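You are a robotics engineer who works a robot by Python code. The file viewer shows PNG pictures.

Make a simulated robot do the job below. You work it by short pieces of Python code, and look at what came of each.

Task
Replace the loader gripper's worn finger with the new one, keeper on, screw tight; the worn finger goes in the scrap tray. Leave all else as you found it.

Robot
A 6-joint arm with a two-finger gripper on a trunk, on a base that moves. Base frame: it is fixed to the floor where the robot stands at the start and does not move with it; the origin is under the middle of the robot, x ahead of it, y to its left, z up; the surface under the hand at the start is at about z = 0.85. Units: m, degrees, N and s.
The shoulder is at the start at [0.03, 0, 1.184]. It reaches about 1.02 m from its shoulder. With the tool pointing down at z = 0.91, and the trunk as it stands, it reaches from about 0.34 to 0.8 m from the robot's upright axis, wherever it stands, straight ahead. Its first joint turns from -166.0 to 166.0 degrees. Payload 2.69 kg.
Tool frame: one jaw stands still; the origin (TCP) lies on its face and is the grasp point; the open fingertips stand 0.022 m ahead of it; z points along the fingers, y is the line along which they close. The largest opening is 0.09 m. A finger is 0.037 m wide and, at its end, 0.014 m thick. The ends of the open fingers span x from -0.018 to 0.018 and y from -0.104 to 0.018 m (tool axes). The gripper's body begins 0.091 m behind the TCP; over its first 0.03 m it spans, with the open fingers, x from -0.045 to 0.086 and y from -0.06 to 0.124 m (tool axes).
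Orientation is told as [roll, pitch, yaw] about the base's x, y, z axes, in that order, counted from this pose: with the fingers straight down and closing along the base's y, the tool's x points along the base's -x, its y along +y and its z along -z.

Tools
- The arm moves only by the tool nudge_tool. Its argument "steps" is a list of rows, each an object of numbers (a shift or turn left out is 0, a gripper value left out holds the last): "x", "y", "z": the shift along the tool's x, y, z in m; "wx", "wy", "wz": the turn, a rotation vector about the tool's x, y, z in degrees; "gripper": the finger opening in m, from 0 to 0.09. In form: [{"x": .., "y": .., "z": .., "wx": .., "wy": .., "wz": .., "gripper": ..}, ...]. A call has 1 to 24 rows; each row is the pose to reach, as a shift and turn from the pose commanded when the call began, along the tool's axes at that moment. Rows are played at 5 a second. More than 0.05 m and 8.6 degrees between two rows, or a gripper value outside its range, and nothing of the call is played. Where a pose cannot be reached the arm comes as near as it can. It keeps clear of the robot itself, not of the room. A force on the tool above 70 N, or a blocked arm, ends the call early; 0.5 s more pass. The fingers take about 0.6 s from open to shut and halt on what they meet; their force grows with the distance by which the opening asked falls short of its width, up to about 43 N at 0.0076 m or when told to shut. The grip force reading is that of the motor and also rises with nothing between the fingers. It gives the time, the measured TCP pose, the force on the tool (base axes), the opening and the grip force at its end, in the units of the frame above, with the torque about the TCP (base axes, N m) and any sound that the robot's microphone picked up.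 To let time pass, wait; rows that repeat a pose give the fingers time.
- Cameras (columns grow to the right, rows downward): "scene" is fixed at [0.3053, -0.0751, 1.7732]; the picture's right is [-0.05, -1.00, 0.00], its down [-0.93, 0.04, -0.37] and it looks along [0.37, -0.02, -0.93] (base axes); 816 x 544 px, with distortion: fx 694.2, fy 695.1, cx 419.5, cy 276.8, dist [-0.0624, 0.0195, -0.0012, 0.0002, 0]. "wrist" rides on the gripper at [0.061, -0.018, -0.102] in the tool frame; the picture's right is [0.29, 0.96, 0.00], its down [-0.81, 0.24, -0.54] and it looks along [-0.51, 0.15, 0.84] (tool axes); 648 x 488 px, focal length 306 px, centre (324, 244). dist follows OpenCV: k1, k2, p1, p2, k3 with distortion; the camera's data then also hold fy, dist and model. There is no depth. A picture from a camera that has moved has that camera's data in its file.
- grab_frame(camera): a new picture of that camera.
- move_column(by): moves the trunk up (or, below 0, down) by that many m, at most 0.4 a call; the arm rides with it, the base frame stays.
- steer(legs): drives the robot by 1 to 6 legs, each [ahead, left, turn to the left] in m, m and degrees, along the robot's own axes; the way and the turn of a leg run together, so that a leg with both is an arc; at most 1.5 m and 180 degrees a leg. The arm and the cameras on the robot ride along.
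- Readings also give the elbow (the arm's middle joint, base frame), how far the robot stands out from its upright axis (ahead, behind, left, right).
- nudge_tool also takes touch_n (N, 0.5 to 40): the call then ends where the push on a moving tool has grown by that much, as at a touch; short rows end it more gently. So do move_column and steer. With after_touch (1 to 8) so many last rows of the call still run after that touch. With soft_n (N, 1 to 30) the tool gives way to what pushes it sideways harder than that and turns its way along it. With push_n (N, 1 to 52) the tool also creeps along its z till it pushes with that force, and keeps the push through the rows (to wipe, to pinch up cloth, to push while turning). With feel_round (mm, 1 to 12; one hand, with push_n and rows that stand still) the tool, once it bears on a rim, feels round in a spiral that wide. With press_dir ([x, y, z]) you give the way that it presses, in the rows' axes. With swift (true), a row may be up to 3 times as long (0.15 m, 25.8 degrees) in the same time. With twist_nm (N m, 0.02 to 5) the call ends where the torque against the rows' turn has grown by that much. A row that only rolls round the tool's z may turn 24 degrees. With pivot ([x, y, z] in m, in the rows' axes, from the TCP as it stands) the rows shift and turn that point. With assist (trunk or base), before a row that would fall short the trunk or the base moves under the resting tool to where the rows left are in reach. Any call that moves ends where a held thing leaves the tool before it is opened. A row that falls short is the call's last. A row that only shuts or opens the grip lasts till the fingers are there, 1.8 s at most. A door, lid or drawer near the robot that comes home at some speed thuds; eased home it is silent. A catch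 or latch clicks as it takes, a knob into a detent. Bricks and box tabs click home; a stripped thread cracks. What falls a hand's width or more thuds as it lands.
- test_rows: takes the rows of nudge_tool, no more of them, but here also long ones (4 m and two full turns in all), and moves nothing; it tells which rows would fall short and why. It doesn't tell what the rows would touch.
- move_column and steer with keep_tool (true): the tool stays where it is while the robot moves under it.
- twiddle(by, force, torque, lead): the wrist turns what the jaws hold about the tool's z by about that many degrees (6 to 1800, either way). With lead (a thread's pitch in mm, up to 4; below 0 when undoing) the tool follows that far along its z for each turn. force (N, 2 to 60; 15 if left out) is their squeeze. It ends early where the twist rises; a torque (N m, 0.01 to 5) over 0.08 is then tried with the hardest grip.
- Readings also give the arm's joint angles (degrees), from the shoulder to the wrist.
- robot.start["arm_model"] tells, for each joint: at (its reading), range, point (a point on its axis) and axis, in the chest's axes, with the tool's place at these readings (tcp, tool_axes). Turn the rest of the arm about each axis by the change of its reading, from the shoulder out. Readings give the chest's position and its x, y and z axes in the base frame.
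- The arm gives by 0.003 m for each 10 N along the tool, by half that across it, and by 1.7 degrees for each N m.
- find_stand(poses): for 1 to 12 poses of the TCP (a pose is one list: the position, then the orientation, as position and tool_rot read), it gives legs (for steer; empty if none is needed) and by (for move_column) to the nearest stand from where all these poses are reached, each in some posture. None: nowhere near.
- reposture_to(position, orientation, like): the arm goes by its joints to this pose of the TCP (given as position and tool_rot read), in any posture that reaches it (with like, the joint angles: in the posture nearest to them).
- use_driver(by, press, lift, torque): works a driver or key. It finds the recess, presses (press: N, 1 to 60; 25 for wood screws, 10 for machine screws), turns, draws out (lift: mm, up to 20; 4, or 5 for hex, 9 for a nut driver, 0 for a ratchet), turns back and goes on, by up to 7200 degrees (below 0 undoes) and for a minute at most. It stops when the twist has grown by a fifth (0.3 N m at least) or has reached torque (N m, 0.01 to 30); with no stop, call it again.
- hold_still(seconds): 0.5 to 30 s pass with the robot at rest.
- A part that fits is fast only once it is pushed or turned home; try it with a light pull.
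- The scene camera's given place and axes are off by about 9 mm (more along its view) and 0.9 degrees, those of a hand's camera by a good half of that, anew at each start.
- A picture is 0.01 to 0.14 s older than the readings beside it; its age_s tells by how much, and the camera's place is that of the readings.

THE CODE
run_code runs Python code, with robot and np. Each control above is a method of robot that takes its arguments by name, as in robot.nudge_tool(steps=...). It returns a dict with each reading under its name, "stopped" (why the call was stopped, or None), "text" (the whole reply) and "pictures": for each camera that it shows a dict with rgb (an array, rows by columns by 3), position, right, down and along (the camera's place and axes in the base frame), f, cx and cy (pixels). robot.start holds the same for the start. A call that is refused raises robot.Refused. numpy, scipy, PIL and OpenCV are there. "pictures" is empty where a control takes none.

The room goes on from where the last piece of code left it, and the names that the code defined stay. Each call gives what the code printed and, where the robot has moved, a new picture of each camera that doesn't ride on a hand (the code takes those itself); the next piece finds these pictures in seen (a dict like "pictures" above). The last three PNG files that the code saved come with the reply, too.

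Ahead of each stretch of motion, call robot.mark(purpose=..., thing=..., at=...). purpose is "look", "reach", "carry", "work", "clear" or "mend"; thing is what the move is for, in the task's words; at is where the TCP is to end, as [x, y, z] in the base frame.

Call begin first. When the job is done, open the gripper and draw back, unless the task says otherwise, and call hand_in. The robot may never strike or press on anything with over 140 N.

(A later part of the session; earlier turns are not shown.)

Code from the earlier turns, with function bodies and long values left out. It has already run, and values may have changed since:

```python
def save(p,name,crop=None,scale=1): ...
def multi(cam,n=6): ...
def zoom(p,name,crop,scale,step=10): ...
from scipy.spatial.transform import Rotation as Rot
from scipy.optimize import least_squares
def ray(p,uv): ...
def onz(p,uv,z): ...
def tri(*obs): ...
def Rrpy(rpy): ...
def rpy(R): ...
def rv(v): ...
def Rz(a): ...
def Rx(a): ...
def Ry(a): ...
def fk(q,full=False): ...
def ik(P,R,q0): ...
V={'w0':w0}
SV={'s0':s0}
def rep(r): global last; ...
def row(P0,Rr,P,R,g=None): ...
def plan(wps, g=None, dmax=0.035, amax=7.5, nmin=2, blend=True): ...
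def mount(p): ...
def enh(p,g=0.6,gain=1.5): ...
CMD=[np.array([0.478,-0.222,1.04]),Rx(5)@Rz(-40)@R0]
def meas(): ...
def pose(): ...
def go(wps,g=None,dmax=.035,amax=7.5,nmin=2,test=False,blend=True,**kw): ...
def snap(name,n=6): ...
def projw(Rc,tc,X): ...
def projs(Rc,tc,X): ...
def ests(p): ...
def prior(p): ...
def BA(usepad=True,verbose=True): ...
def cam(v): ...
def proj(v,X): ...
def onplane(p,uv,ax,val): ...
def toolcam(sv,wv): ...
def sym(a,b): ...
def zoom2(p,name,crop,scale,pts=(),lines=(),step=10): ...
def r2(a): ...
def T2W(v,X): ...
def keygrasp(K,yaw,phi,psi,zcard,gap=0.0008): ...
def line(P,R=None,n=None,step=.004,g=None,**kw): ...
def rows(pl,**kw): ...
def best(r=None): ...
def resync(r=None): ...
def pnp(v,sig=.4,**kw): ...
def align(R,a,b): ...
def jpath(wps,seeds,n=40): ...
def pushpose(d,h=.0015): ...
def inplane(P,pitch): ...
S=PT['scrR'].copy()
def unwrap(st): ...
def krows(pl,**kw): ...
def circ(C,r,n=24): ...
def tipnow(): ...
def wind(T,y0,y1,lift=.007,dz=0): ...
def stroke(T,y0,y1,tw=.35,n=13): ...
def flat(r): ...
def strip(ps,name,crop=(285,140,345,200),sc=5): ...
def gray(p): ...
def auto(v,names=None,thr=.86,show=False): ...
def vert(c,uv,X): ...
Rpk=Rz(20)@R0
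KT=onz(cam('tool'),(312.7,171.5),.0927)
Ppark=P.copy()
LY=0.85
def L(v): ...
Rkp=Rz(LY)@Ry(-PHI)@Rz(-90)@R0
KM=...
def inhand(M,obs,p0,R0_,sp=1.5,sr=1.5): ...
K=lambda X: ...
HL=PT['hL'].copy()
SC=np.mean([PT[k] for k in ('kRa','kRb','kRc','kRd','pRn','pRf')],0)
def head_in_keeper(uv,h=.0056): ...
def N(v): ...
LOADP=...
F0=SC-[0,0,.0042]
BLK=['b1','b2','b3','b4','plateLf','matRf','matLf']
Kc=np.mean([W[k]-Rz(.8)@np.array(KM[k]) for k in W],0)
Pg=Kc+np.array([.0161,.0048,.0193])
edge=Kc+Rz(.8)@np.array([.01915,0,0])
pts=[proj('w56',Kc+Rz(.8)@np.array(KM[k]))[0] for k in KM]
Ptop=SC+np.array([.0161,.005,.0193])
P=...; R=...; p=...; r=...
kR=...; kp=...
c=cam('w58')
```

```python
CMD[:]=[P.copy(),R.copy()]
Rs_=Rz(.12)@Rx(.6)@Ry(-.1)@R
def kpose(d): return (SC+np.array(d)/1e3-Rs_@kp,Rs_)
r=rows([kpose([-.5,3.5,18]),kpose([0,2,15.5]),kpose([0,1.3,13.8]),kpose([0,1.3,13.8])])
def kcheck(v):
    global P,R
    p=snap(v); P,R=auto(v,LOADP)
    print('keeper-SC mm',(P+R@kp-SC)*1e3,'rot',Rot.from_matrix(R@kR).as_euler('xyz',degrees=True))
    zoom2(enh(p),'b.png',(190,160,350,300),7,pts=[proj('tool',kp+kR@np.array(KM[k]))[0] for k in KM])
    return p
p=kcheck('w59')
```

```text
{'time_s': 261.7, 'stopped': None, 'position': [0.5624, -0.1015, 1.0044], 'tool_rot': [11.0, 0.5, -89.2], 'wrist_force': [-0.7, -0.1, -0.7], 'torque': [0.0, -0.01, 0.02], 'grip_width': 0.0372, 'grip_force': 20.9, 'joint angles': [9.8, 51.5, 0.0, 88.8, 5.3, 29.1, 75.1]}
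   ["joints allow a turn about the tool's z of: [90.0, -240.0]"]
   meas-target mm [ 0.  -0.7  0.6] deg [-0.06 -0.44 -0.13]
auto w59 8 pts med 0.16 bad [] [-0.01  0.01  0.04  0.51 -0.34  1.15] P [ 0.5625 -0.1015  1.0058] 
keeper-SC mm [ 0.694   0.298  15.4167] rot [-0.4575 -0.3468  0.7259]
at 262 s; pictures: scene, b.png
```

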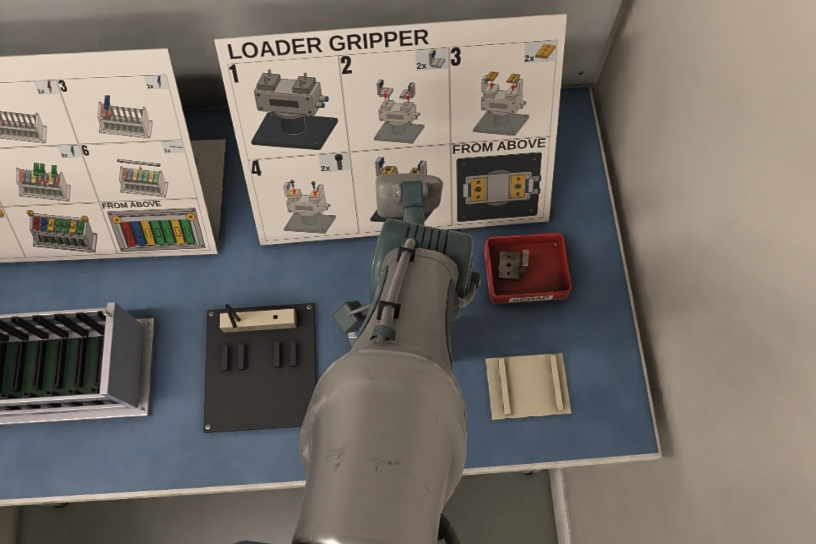

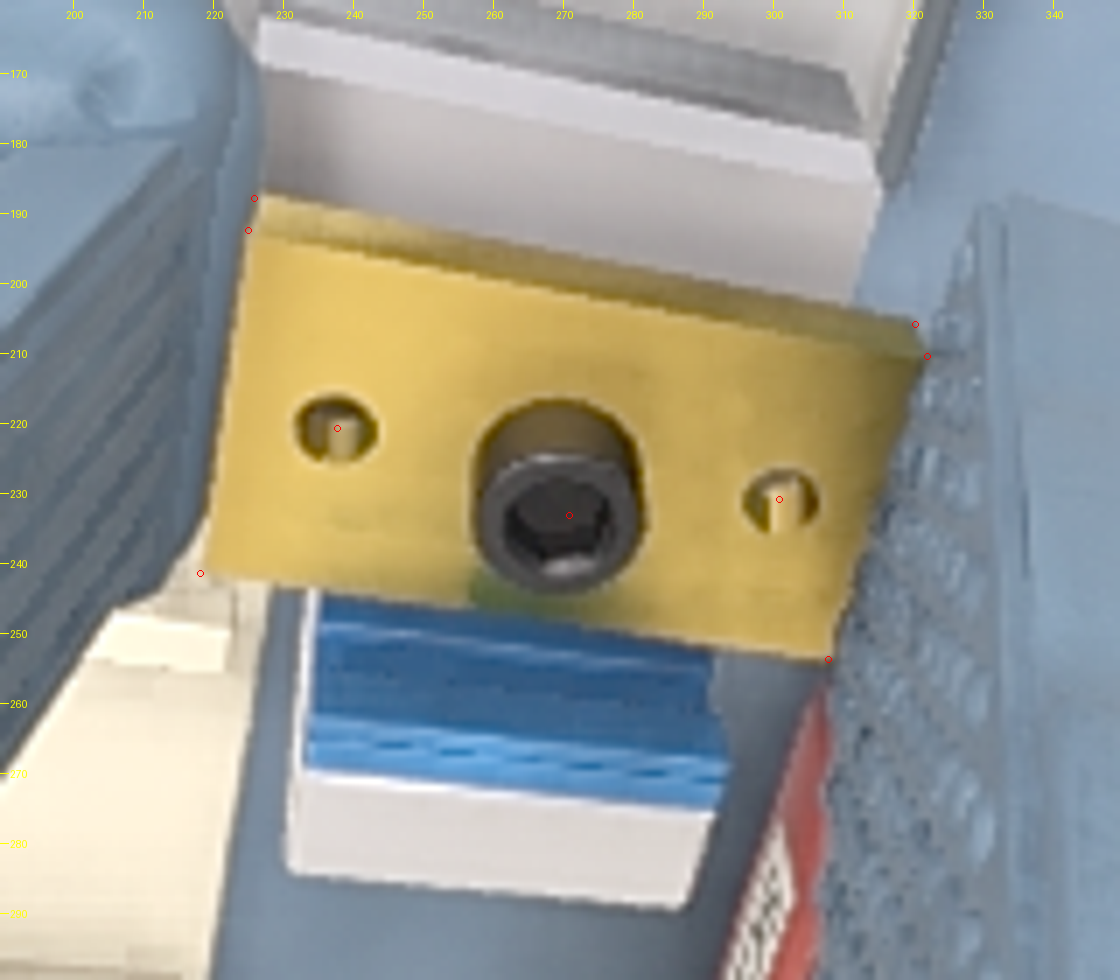

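```python
CMD[:]=[P.copy(),R.copy()]
Rs_=R.copy()
r=rows([kpose([.5,.3,13]),kpose([.3,.3,10.5]),kpose([.2,.2,8]),kpose([.1,.1,5.5]),kpose([.1,.1,5.5])],touch_n=4)
p=kcheck('w60')
```

```text
{'time_s': 262.8, 'stopped': None, 'position': [0.5625, -0.1001, 0.9954], 'tool_rot': [11.0, 0.5, -89.2], 'wrist_force': [-1.0, -0.2, -0.2], 'torque': [0.0, -0.01, -0.01], 'grip_width': 0.0372, 'grip_force': 21.3, 'joint angles': [9.7, 52.5, 0.0, 88.6, 5.4, 28.2, 75.0]}
   ["joints allow a turn about the tool's z of: [90.0, -240.0]"]
   meas-target mm [ 0.6  1.6 -0.3] deg [0.03 0.02 0.01]
auto w60 6 pts med 0.13 bad [] [ 0.01  0.04 -0.02 -0.27 -0.75 -0.04] P [ 0.5623 -0.1009  0.9955] 
keeper-SC mm [0.4478 0.9233 5.1931] rot [-0.4168 -0.2911  0.7158]
at 263 s; pictures: scene, b.png
```

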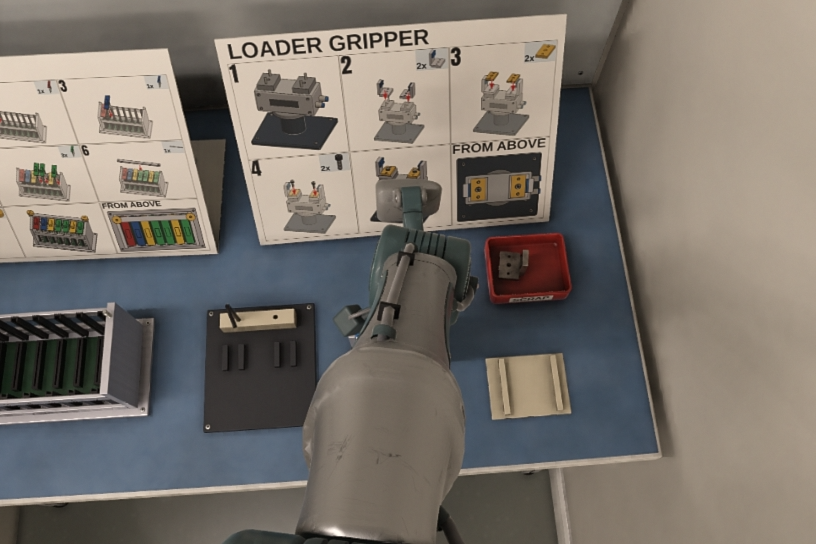

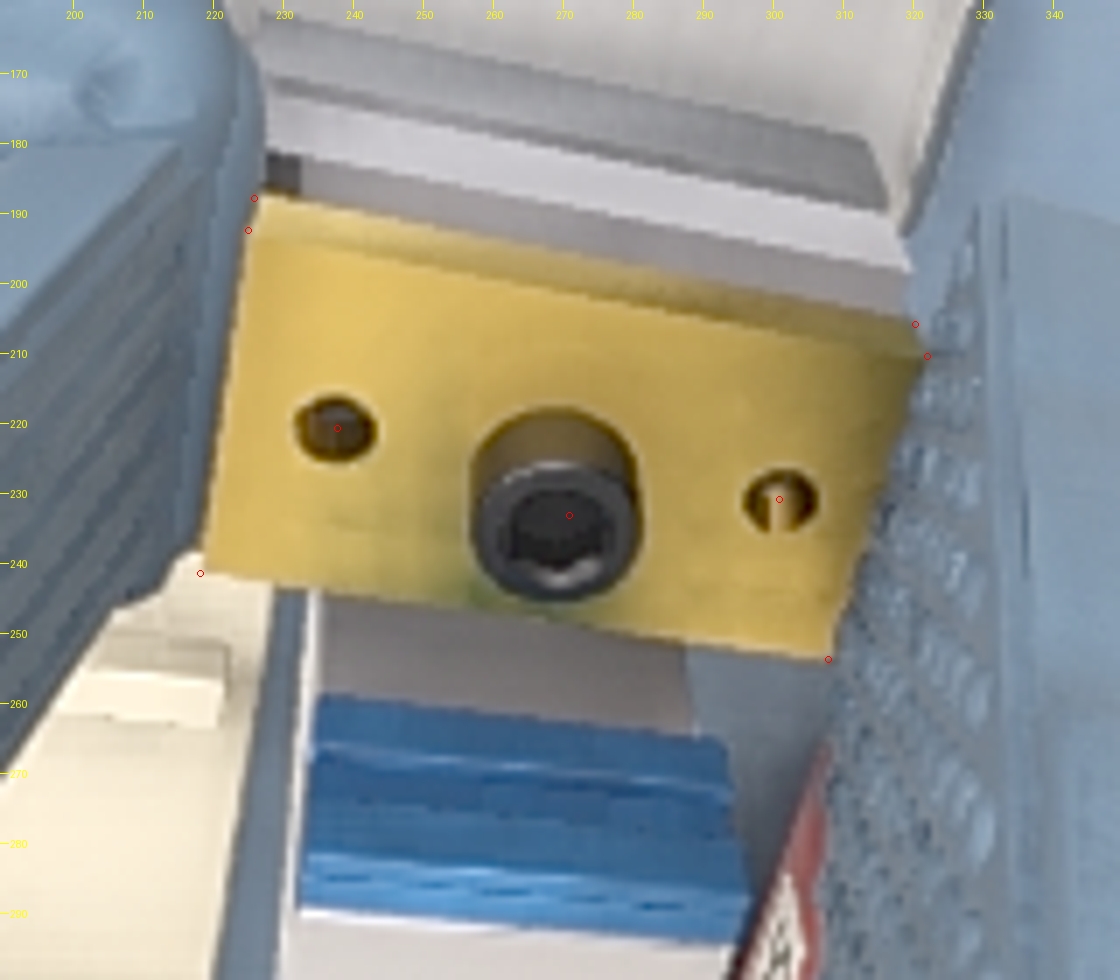

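```python
CMD[:]=[P.copy(),R.copy()]
Rs_=R.copy()
r=rows([kpose([0,0,4.3]),kpose([0,0,3.3]),kpose([0,0,2.3]),kpose([0,0,1.3]),kpose([0,0,.5]),kpose([0,0,-.2]),kpose([0,0,-.2])],touch_n=3)
p=kcheck('w61')
```

```text
{'time_s': 264.5, 'stopped': None, 'position': [0.5615, -0.1024, 0.9916], 'tool_rot': [10.9, 0.4, -89.2], 'wrist_force': [0.3, -0.3, 1.3], 'torque': [-0.02, 0.09, 0.02], 'grip_width': 0.0372, 'grip_force': 20.9, 'joint angles': [9.8, 53.0, 0.0, 88.3, 5.3, 28.0, 75.0]}
   ["joints allow a turn about the tool's z of: [90.0, -240.0]"]
   meas-target mm [0.1 0.2 1.2] deg [-0.12  0.   -0.08]
auto w61 6 pts med 0.08 bad [] [ 0.01 -0.01  0.03  0.29 -0.32 -0.14] P [ 0.5622 -0.102   0.9912] 
keeper-SC mm [ 0.3777 -0.1907  0.8809] rot [-0.5269 -0.2951  0.6687]
at 265 s; pictures: scene, b.png
```

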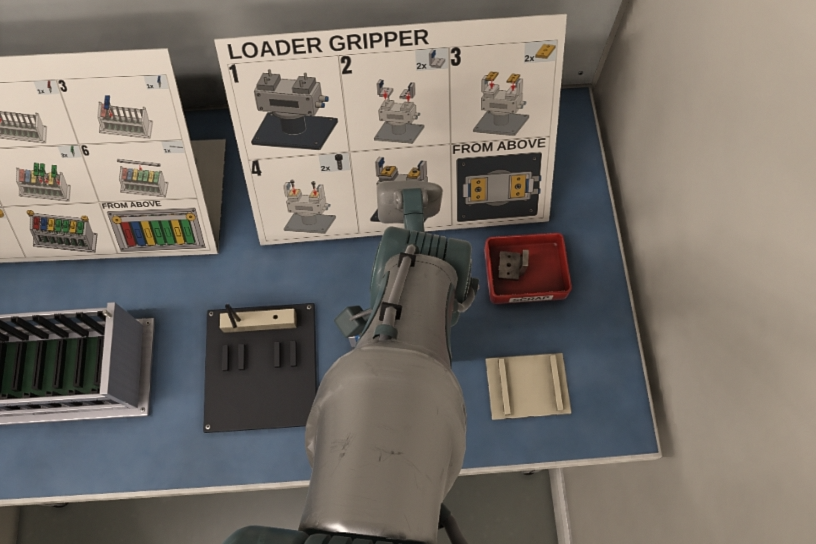

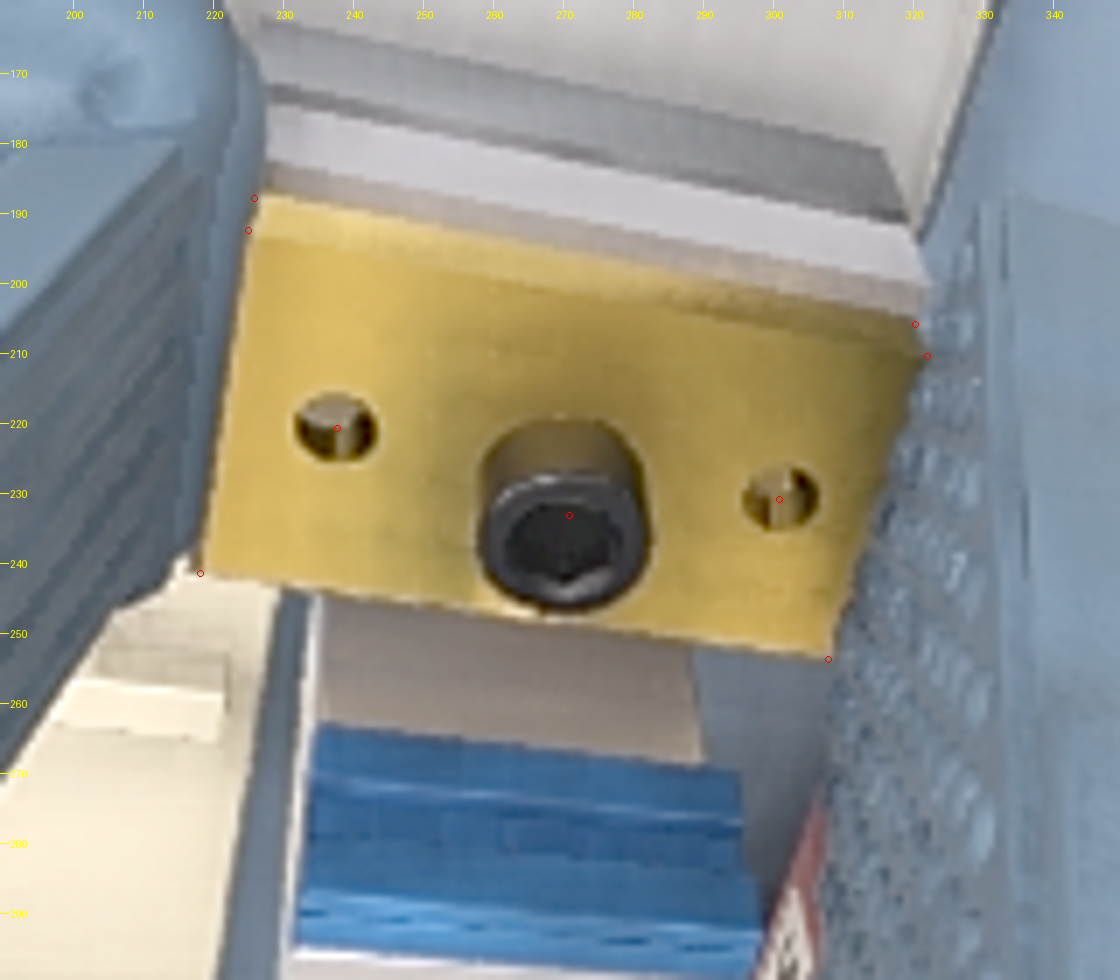

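```python
CMD[:]=[P.copy(),R.copy()]
Py=P+np.array([.002,0,0])
robot.mark(purpose='clear',thing='keeper',at=(Py+[0,0,.05]).tolist())
r=rows([(P,R,.042),(P,R,.046),(Py+[0,0,.001],R,.046),(Py+[0,0,.008],R,.046),(Py+[0,0,.02],R,.046)])
p=snap('w62'); P,R=auto('w62',LOADP)
save(enh(p),'a.png',scale=2)
zoom2(enh(p),'b.png',(190,140,350,280),7,pts=[proj('w62',L(KM[k]))[0] for k in KM]+[proj('w62',S+[0,0,.004])[0]])
```

```text
{'time_s': 266.2, 'stopped': None, 'position': [0.5629, -0.1012, 1.011], 'tool_rot': [10.5, 0.6, -89.2], 'wrist_force': [-0.7, -0.9, 0.2], 'torque': [0.0, 0.01, 0.01], 'grip_width': 0.0456, 'grip_force': 0.0, 'joint angles': [9.7, 51.3, 0.0, 88.0, 4.9, 30.3, 75.5]}
   ["joints allow a turn about the tool's z of: [90.0, -240.0]"]
   meas-target mm [-0.5  0.8  0.2] deg [0.13 0.36 0.05]
auto w62 5 pts med 0.17 bad [] [-0.04 -0.05  0.    0.38 -0.31 -0.01] P [ 0.5641 -0.1015  1.0114]
at 266 s; pictures: scene, a.png, b.png
```

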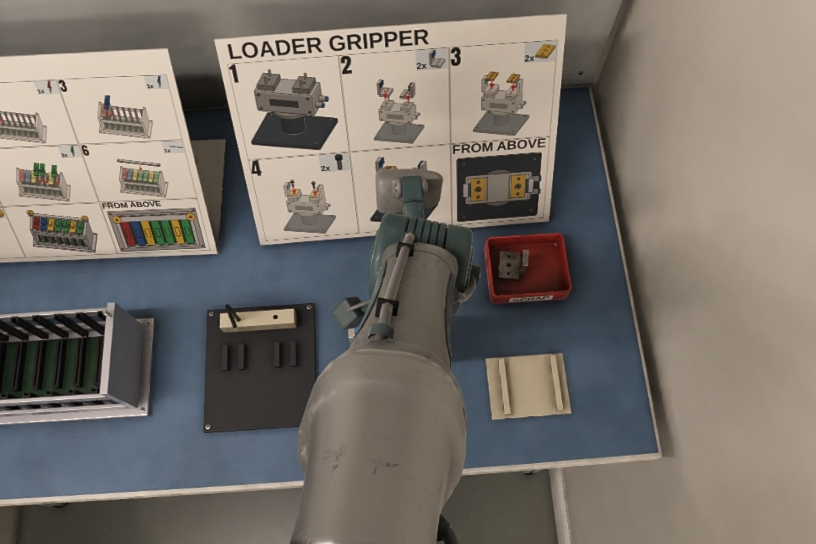

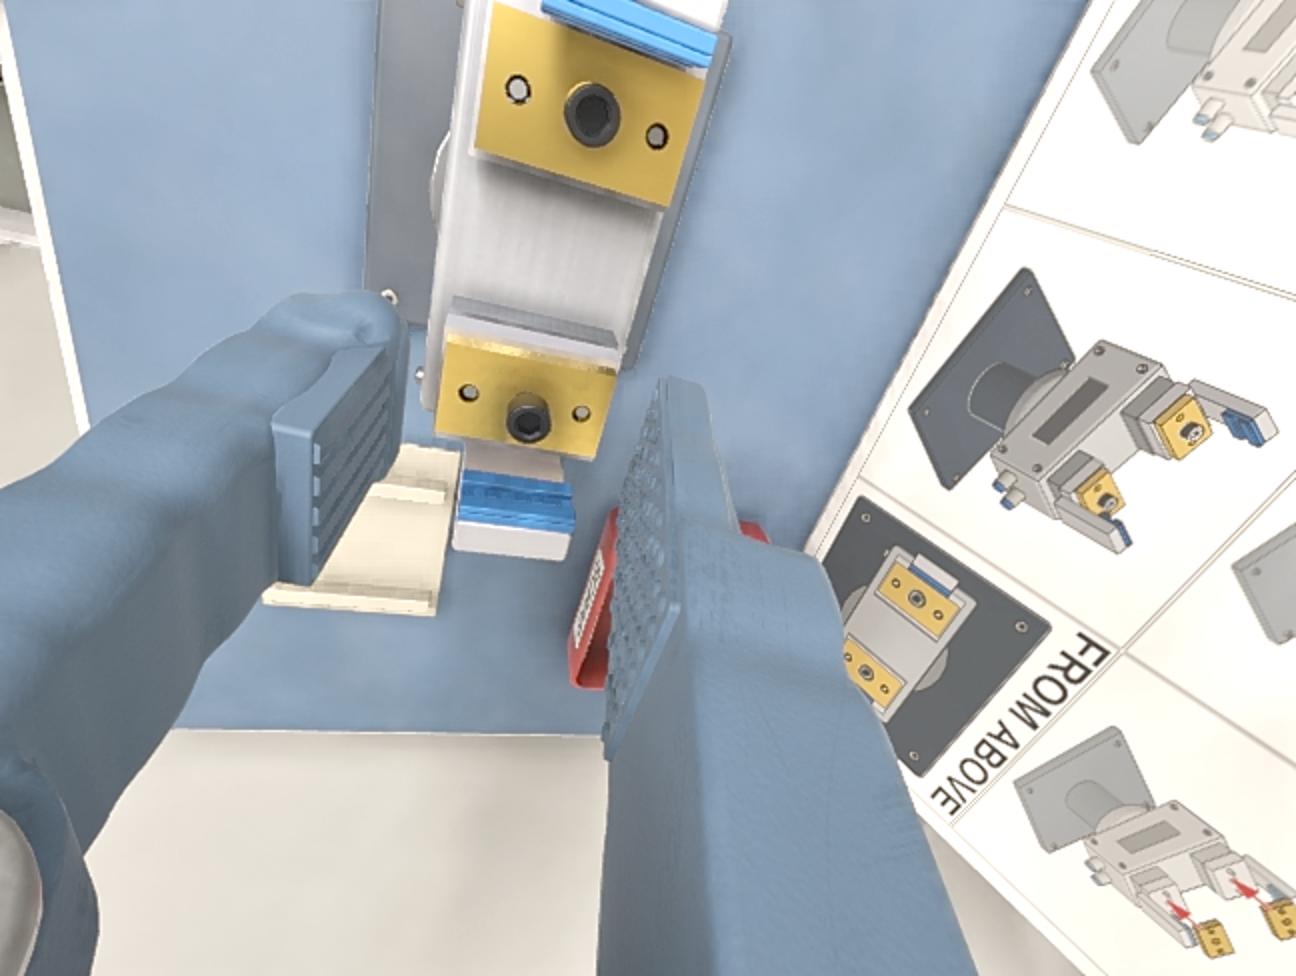

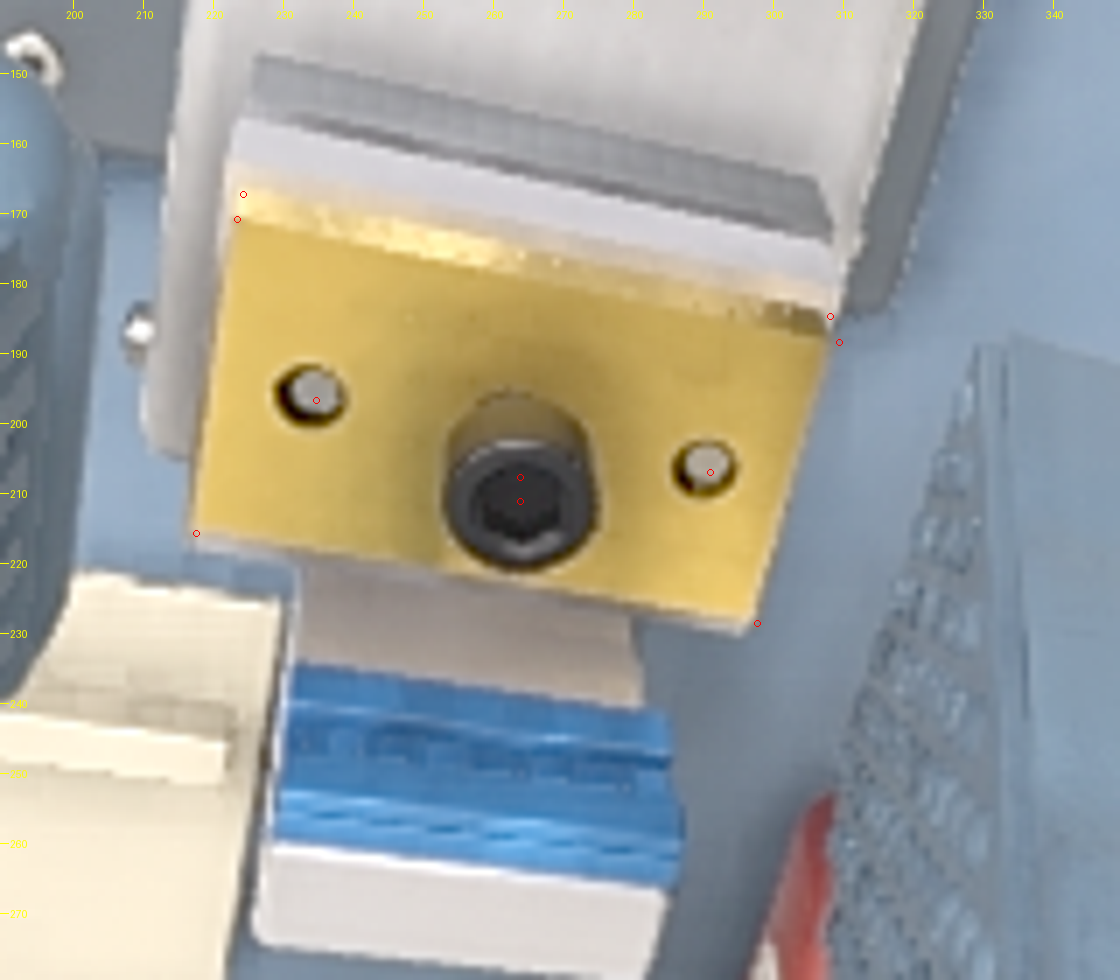

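```python
print('Ppark',Ppark,rpy(Rpk),'KT',KT, 'HL',HL)
for n in ['keymodel','KEY','keypts','KB','KS']:
    if n in globals(): print(n,globals()[n])
tipw=Ppark+Rpk@KT; print('tip',tipw)
bend=Ppark+Rpk@np.array([KT[0],KT[1],-.001]); end=bend+Rpk[:,0]*.0305
for v,f in (('w54','a.png'),('w56','b.png')):
    zoom2(enh(V[v]),f,(60,40,360,260),4,lines=[proj(v,[tipw,bend,end])],step=20)
sv=multi('scene'); SV['s62']=sv
zoom2(enh(sv),'c.png',(205,290,265,340),16,lines=[proj('s62',[tipw,bend,end])])
```

```text
Ppark [0.5973 0.1342 0.9471] [ 0.  0. 20.] KT [-0.0048 -0.0034  0.0927] HL [0.6029 0.1338 0.8762]
tip [0.603  0.1327 0.8544]
at 266 s; pictures: a.png, b.png, c.png
```

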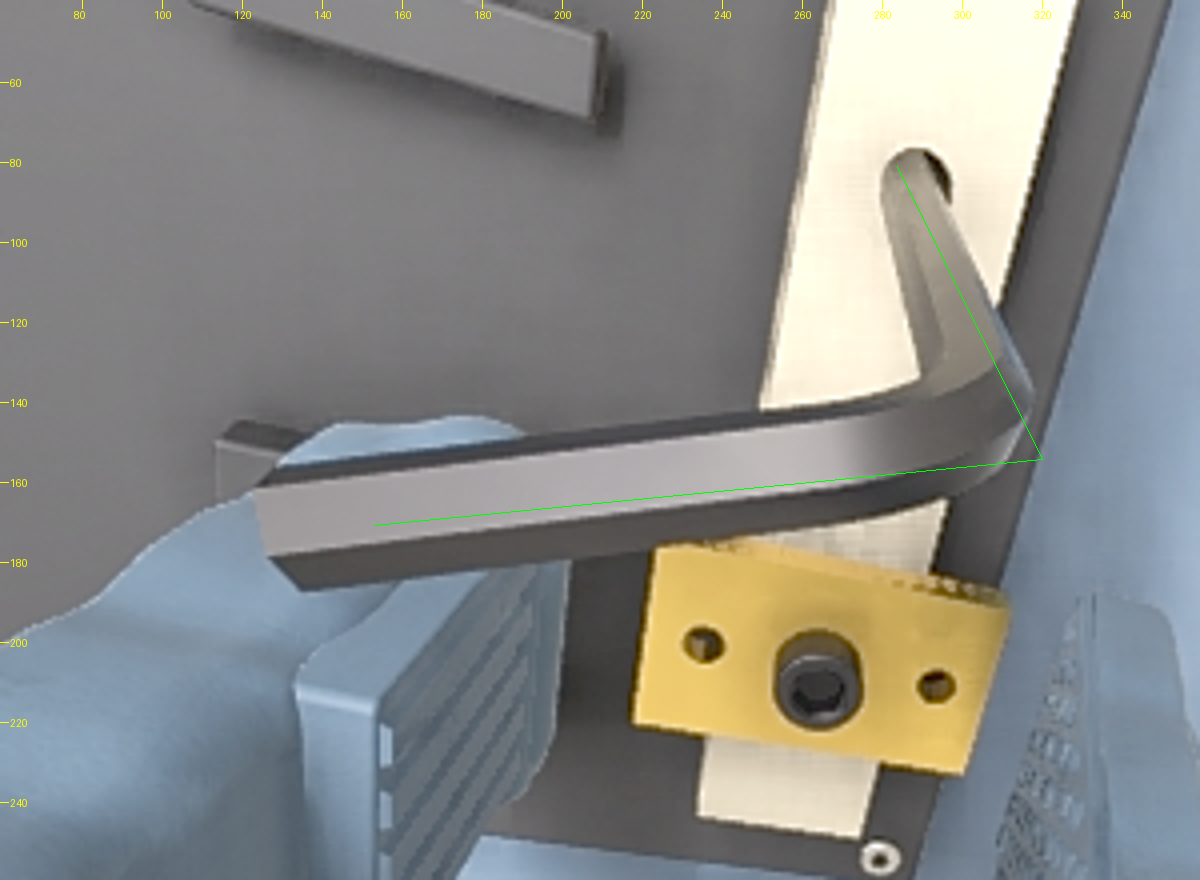

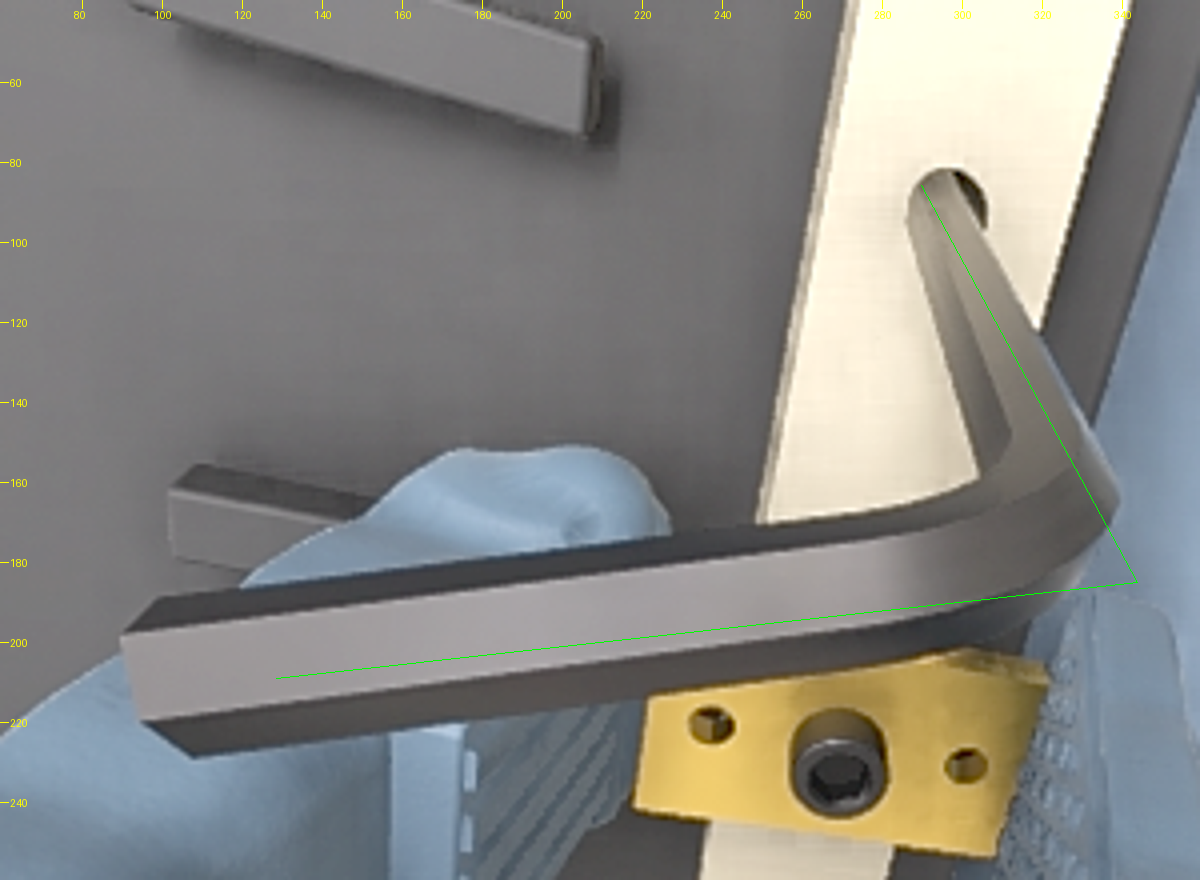

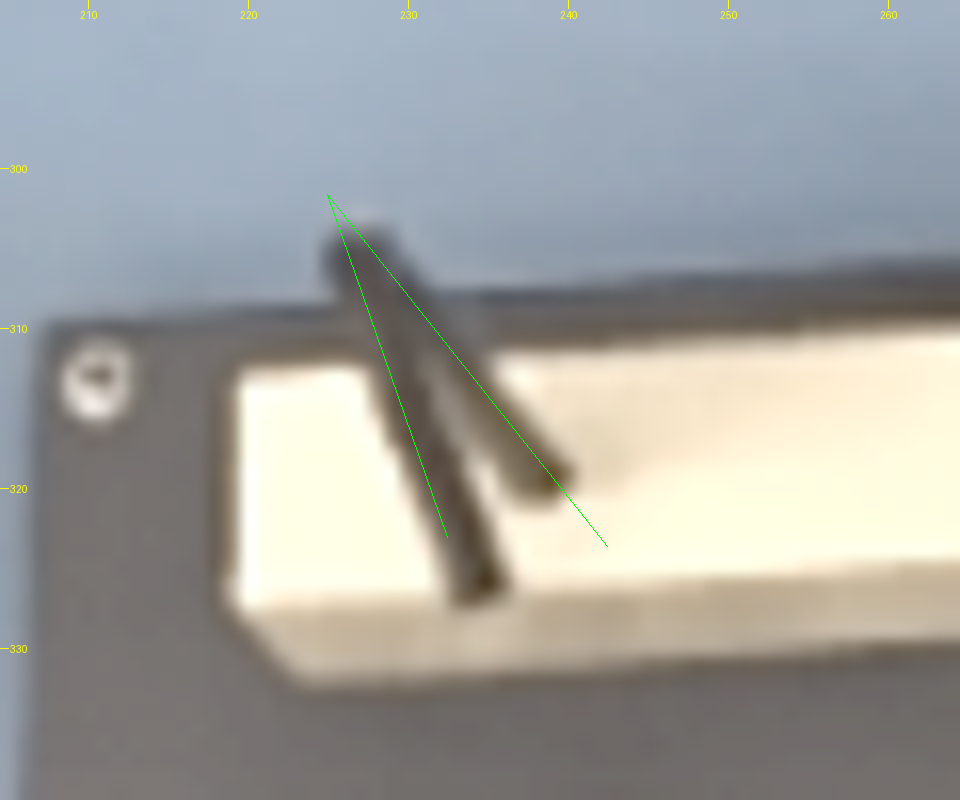

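```python
def ldist(v,uv,A,d):
    o,e=ray(cam(v),uv); n=np.cross(e,d); n/=np.linalg.norm(n); return abs((A-o)@n)
KE={'w54':dict(S=[(130,156),(280,137),(135,187.3),(280,168.7)],Lg=[(279.7,89),(289.5,133),(295.5,91),(316,132)],E=(133,171.5)),
    'w56':dict(S=[(100,188.8),(290,165.3),(108,228.7),(290,203.5)],Lg=[(286.3,96),(303.7,158),(304,98),(337,159.5)],E=(104,208.5))}
def kfit(x):
    B=bend+x[:3]/1e3; Rk=rv(x[3:6])@Rpk; res=[]
    for v,o in KE.items():
        res+=[(ldist(v,u,B,Rk[:,0])-x[6]/1e3)*1e4 for u in o['S']]+[(ldist(v,u,B,Rk[:,2])-.00275)*5e3 for u in o['Lg']]
        res+=list((proj(v,B+Rk[:,0]*x[7]/1e3)[0]-o['E'])/2)
    res+=list((proj('s62',B+Rk[:,0]*x[7]/1e3)[0]-(234.5,326.3))/.7)
    H=B+Rk[:,2]*(HL[2]-B[2])/Rk[2,2]; res+=list((H-HL)[:2]*1e3/.6)+[(x[6]-2.8)/.1]
    return np.array(res)
s=least_squares(kfit,[0,0,0,0,0,0,2.8,32]); print(s.x.round(2),s.fun.round(1)); print('sd',np.sqrt(np.diag(np.linalg.inv(s.jac.T@s.jac))).round(2))
KB=bend+s.x[:3]/1e3; KR=rv(s.x[3:6])@Rpk; print(KB,rpy(KR))
for v,f in (('w28','a.png'),('w29','b.png'),('w30','c.png')):
    print(v,V[v]['P'],rpy(V[v]['R'])); save(enh(V[v]),f,scale=1.6)
```

```text
[-2.33 -0.04 -1.02  0.01 -1.55  2.11  2.81 32.42] [-0.3  1.1 -0.2  0.1 -0.3 -0.2 -0.7  0.8  0.2  0.1  0.2 -0.9  0.2 -0.  -0.6 -0.5 -1.3 -1.  -0.1  0.3 -0.4 -0.  -0.7 -1.8  0.1]
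sd [0.19 0.18 0.52 0.37 0.28 0.18 0.04 0.39]
[0.6006 0.1326 0.9471] [-0.5424 -1.4496 22.1205]
w28 [ 0.5474 -0.1099  1.0708] [  0.1   0.2 140.2]
w29 [0.5971 0.1328 0.9793] [-0.  -0.2 20. ]
w30 [0.5982 0.1361 0.9691] [-0.1 -0.2 20. ]
at 266 s; pictures: a.png, b.png, c.png
```

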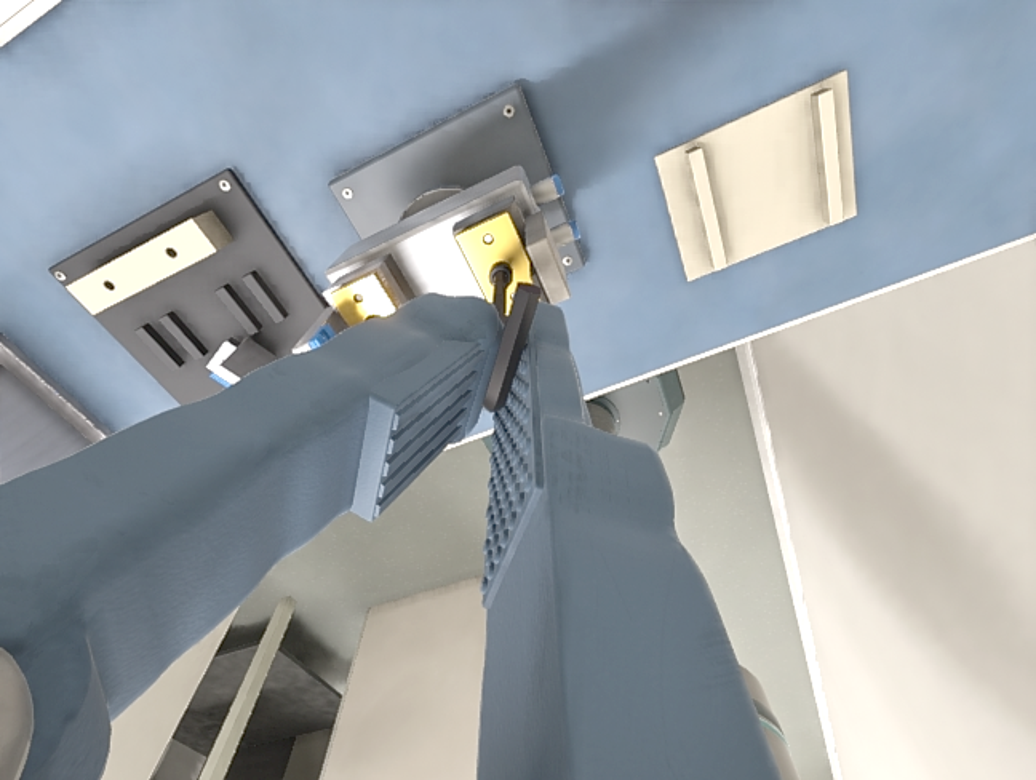

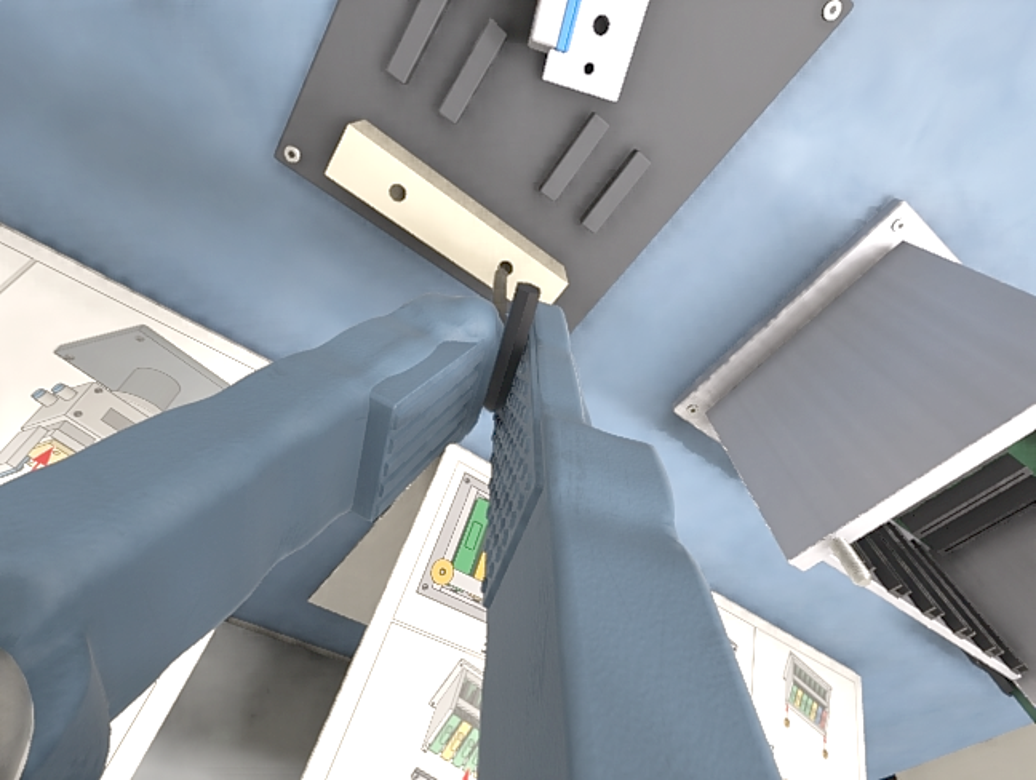

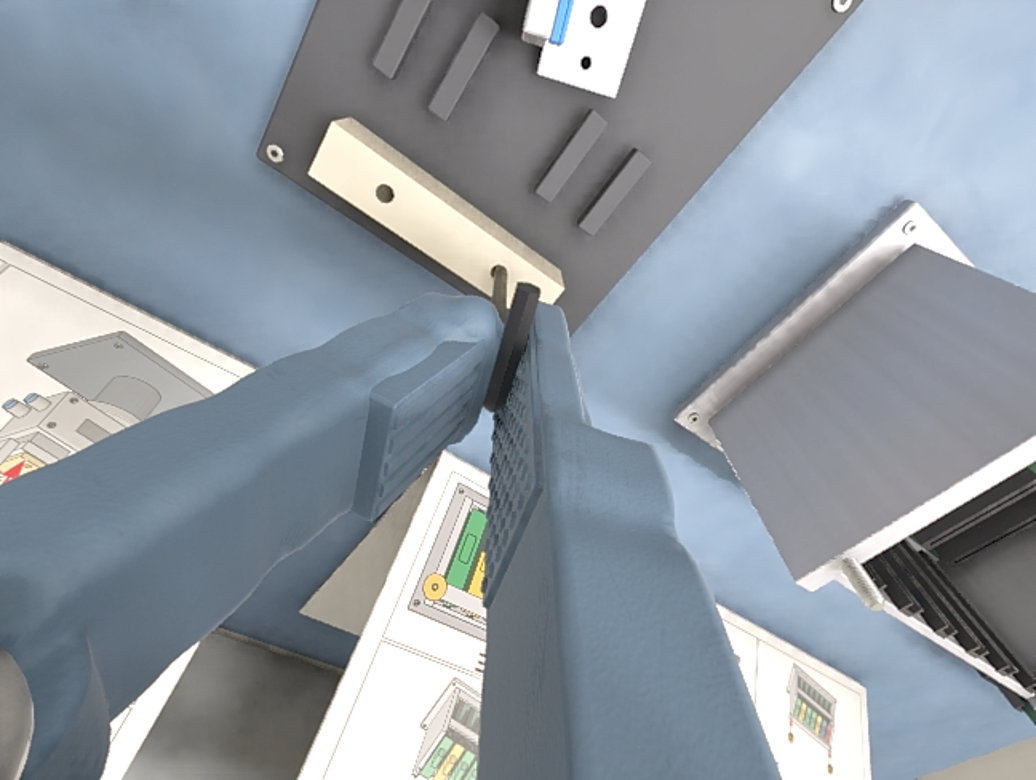

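```python
CMD[:]=[P.copy(),R.copy()]
BT=np.array([-.007,-.0034,-.0005])
Pg=KB-KR@BT; print('Pg',Pg)
Pa=Pg+KR[:,1]*.006
robot.mark(purpose='reach',thing='hex key',at=Pg.tolist())
r=go([(P+[0,.002,.04],R),(Pa+[-.005,-.03,.10],Rz(-8)@KR),(Pa-KR[:,2]*.06,KR),(Pa-KR[:,2]*.008,KR)],dmax=.035,amax=8.3,g=.022)
p=snap('w63'); P,R=auto('w63',BLK+['hR'],show=True)
print('bend in tool',R.T@(KB-P)*1e3,rpy(R))
def keyline(v,B,Rk): return [proj(v,[B+Rk[:,2]*.07,B,B+Rk[:,0]*.0324])]
zoom2(enh(p),'a.png',(220,120,400,290),6,lines=keyline('w63',KB,KR))
```

```text
Pg [0.5929 0.1331 0.9464]
{'time_s': 270.9, 'stopped': None, 'position': [0.5885, 0.137, 0.9544], 'tool_rot': [-0.5, -1.7, 22.2], 'wrist_force': [0.4, 0.0, 0.6], 'torque': [0.04, 0.01, 0.01], 'grip_width': 0.0235, 'grip_force': 0.0, 'joint angles': [-11.4, 64.2, 0.0, 69.3, -0.2, 44.6, -10.6]}
   ["joints allow a turn about the tool's z of: [180.0, -160.0]"]
   meas-cmd mm [-1.9 -1.7  0.1] deg [ 0.13 -0.22  0.08]
auto w63 4 pts med 0.05 bad [] [-0.01 -0.    0.   -0.08 -0.34  0.05] P [0.5893 0.137  0.9542] ['b3', 'b4', 'matRf', 'hR']
bend in tool [-8.625  -8.2946  7.4727] [-0.4306 -1.6849 22.233 ]
at 271 s; pictures: scene, a.png
```

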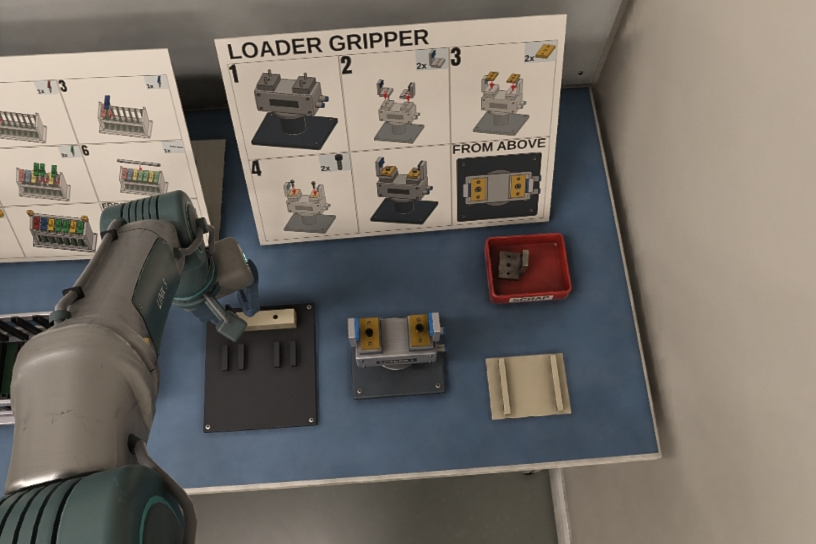

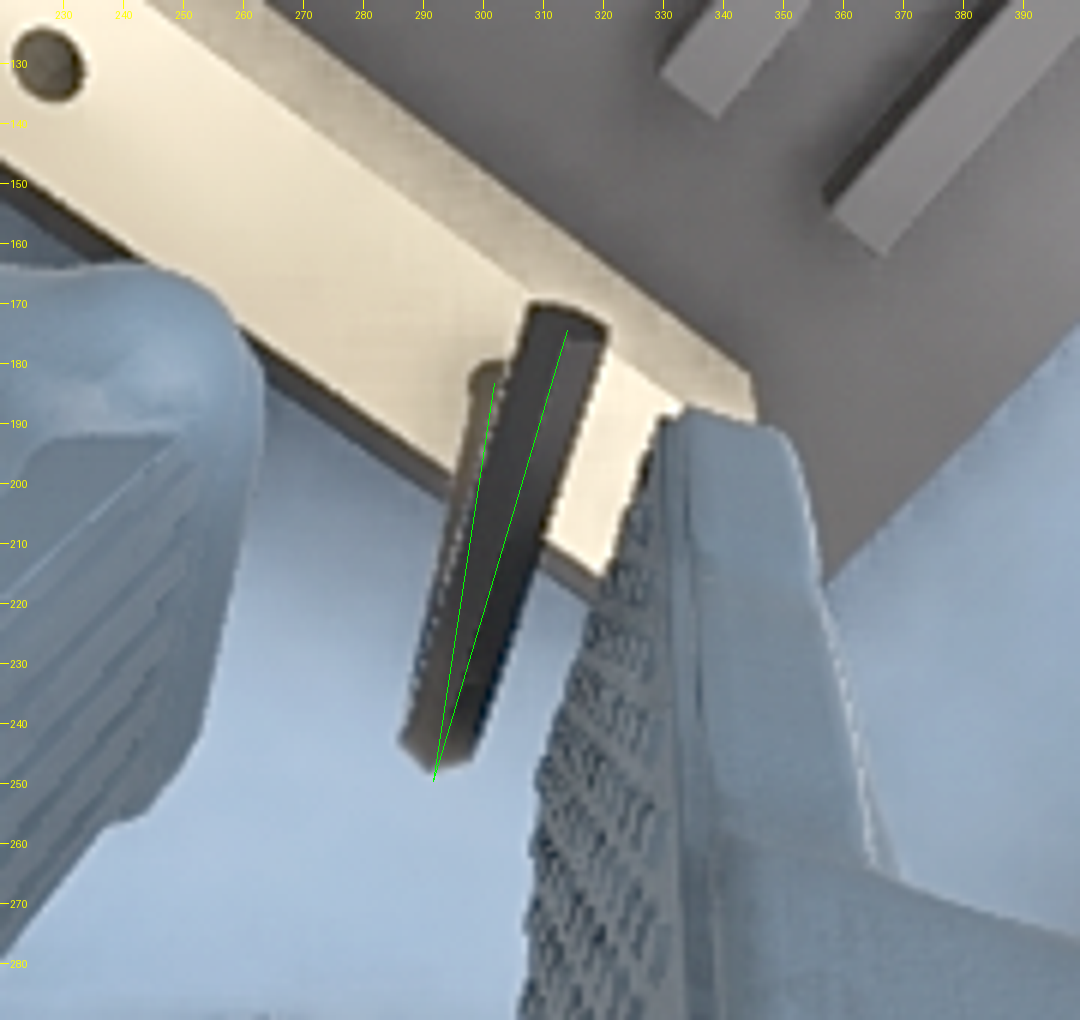

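```python
CMD[:]=[P.copy(),R.copy()]
Pq=Pg+KR[:,1]*.0003
r=rows([(Pg+KR[:,1]*.0025-KR[:,2]*.002,KR,.018),(Pq+KR[:,1]*.0005,KR,.014),(Pq,KR,.014),(Pq,KR,0.),(Pq,KR,0.)])
p=snap('w64'); P,R=auto('w64',BLK+['hR'],show=True)
print('bend in tool',R.T@(KB-P)*1e3,rpy(R))
zoom2(enh(p),'a.png',(220,120,400,290),6,lines=keyline('w64',KB,KR))
zoom2(enh(V['w30']),'b.png',(220,120,400,290),6)
```

```text
{'time_s': 272.2, 'stopped': None, 'position': [0.5926, 0.1336, 0.9466], 'tool_rot': [-0.6, -1.4, 22.2], 'wrist_force': [0.0, 0.1, 1.7], 'torque': [0.01, -0.02, 0.03], 'grip_width': 0.0056, 'grip_force': 41.4, 'joint angles': [-11.1, 65.5, 0.0, 67.8, -0.2, 44.9, -10.9]}
   ['mean force: [-0.36, 0.36, 1.02]', "joints allow a turn about the tool's z of: [180.0, -160.0]"]
   meas-target mm [0.1 0.3 0.5] deg [0.08 0.03 0.09]
auto w64 4 pts med 0.11 bad [] [ 0.03  0.01  0.02 -0.33  0.02 -0.56] P [0.5925 0.1338 0.9463] ['b3', 'b4', 'matRf', 'hR']
bend in tool [-7.1011 -4.127  -0.5782] [-0.4314 -1.4552 22.2288]
at 272 s; pictures: scene, a.png, b.png
```

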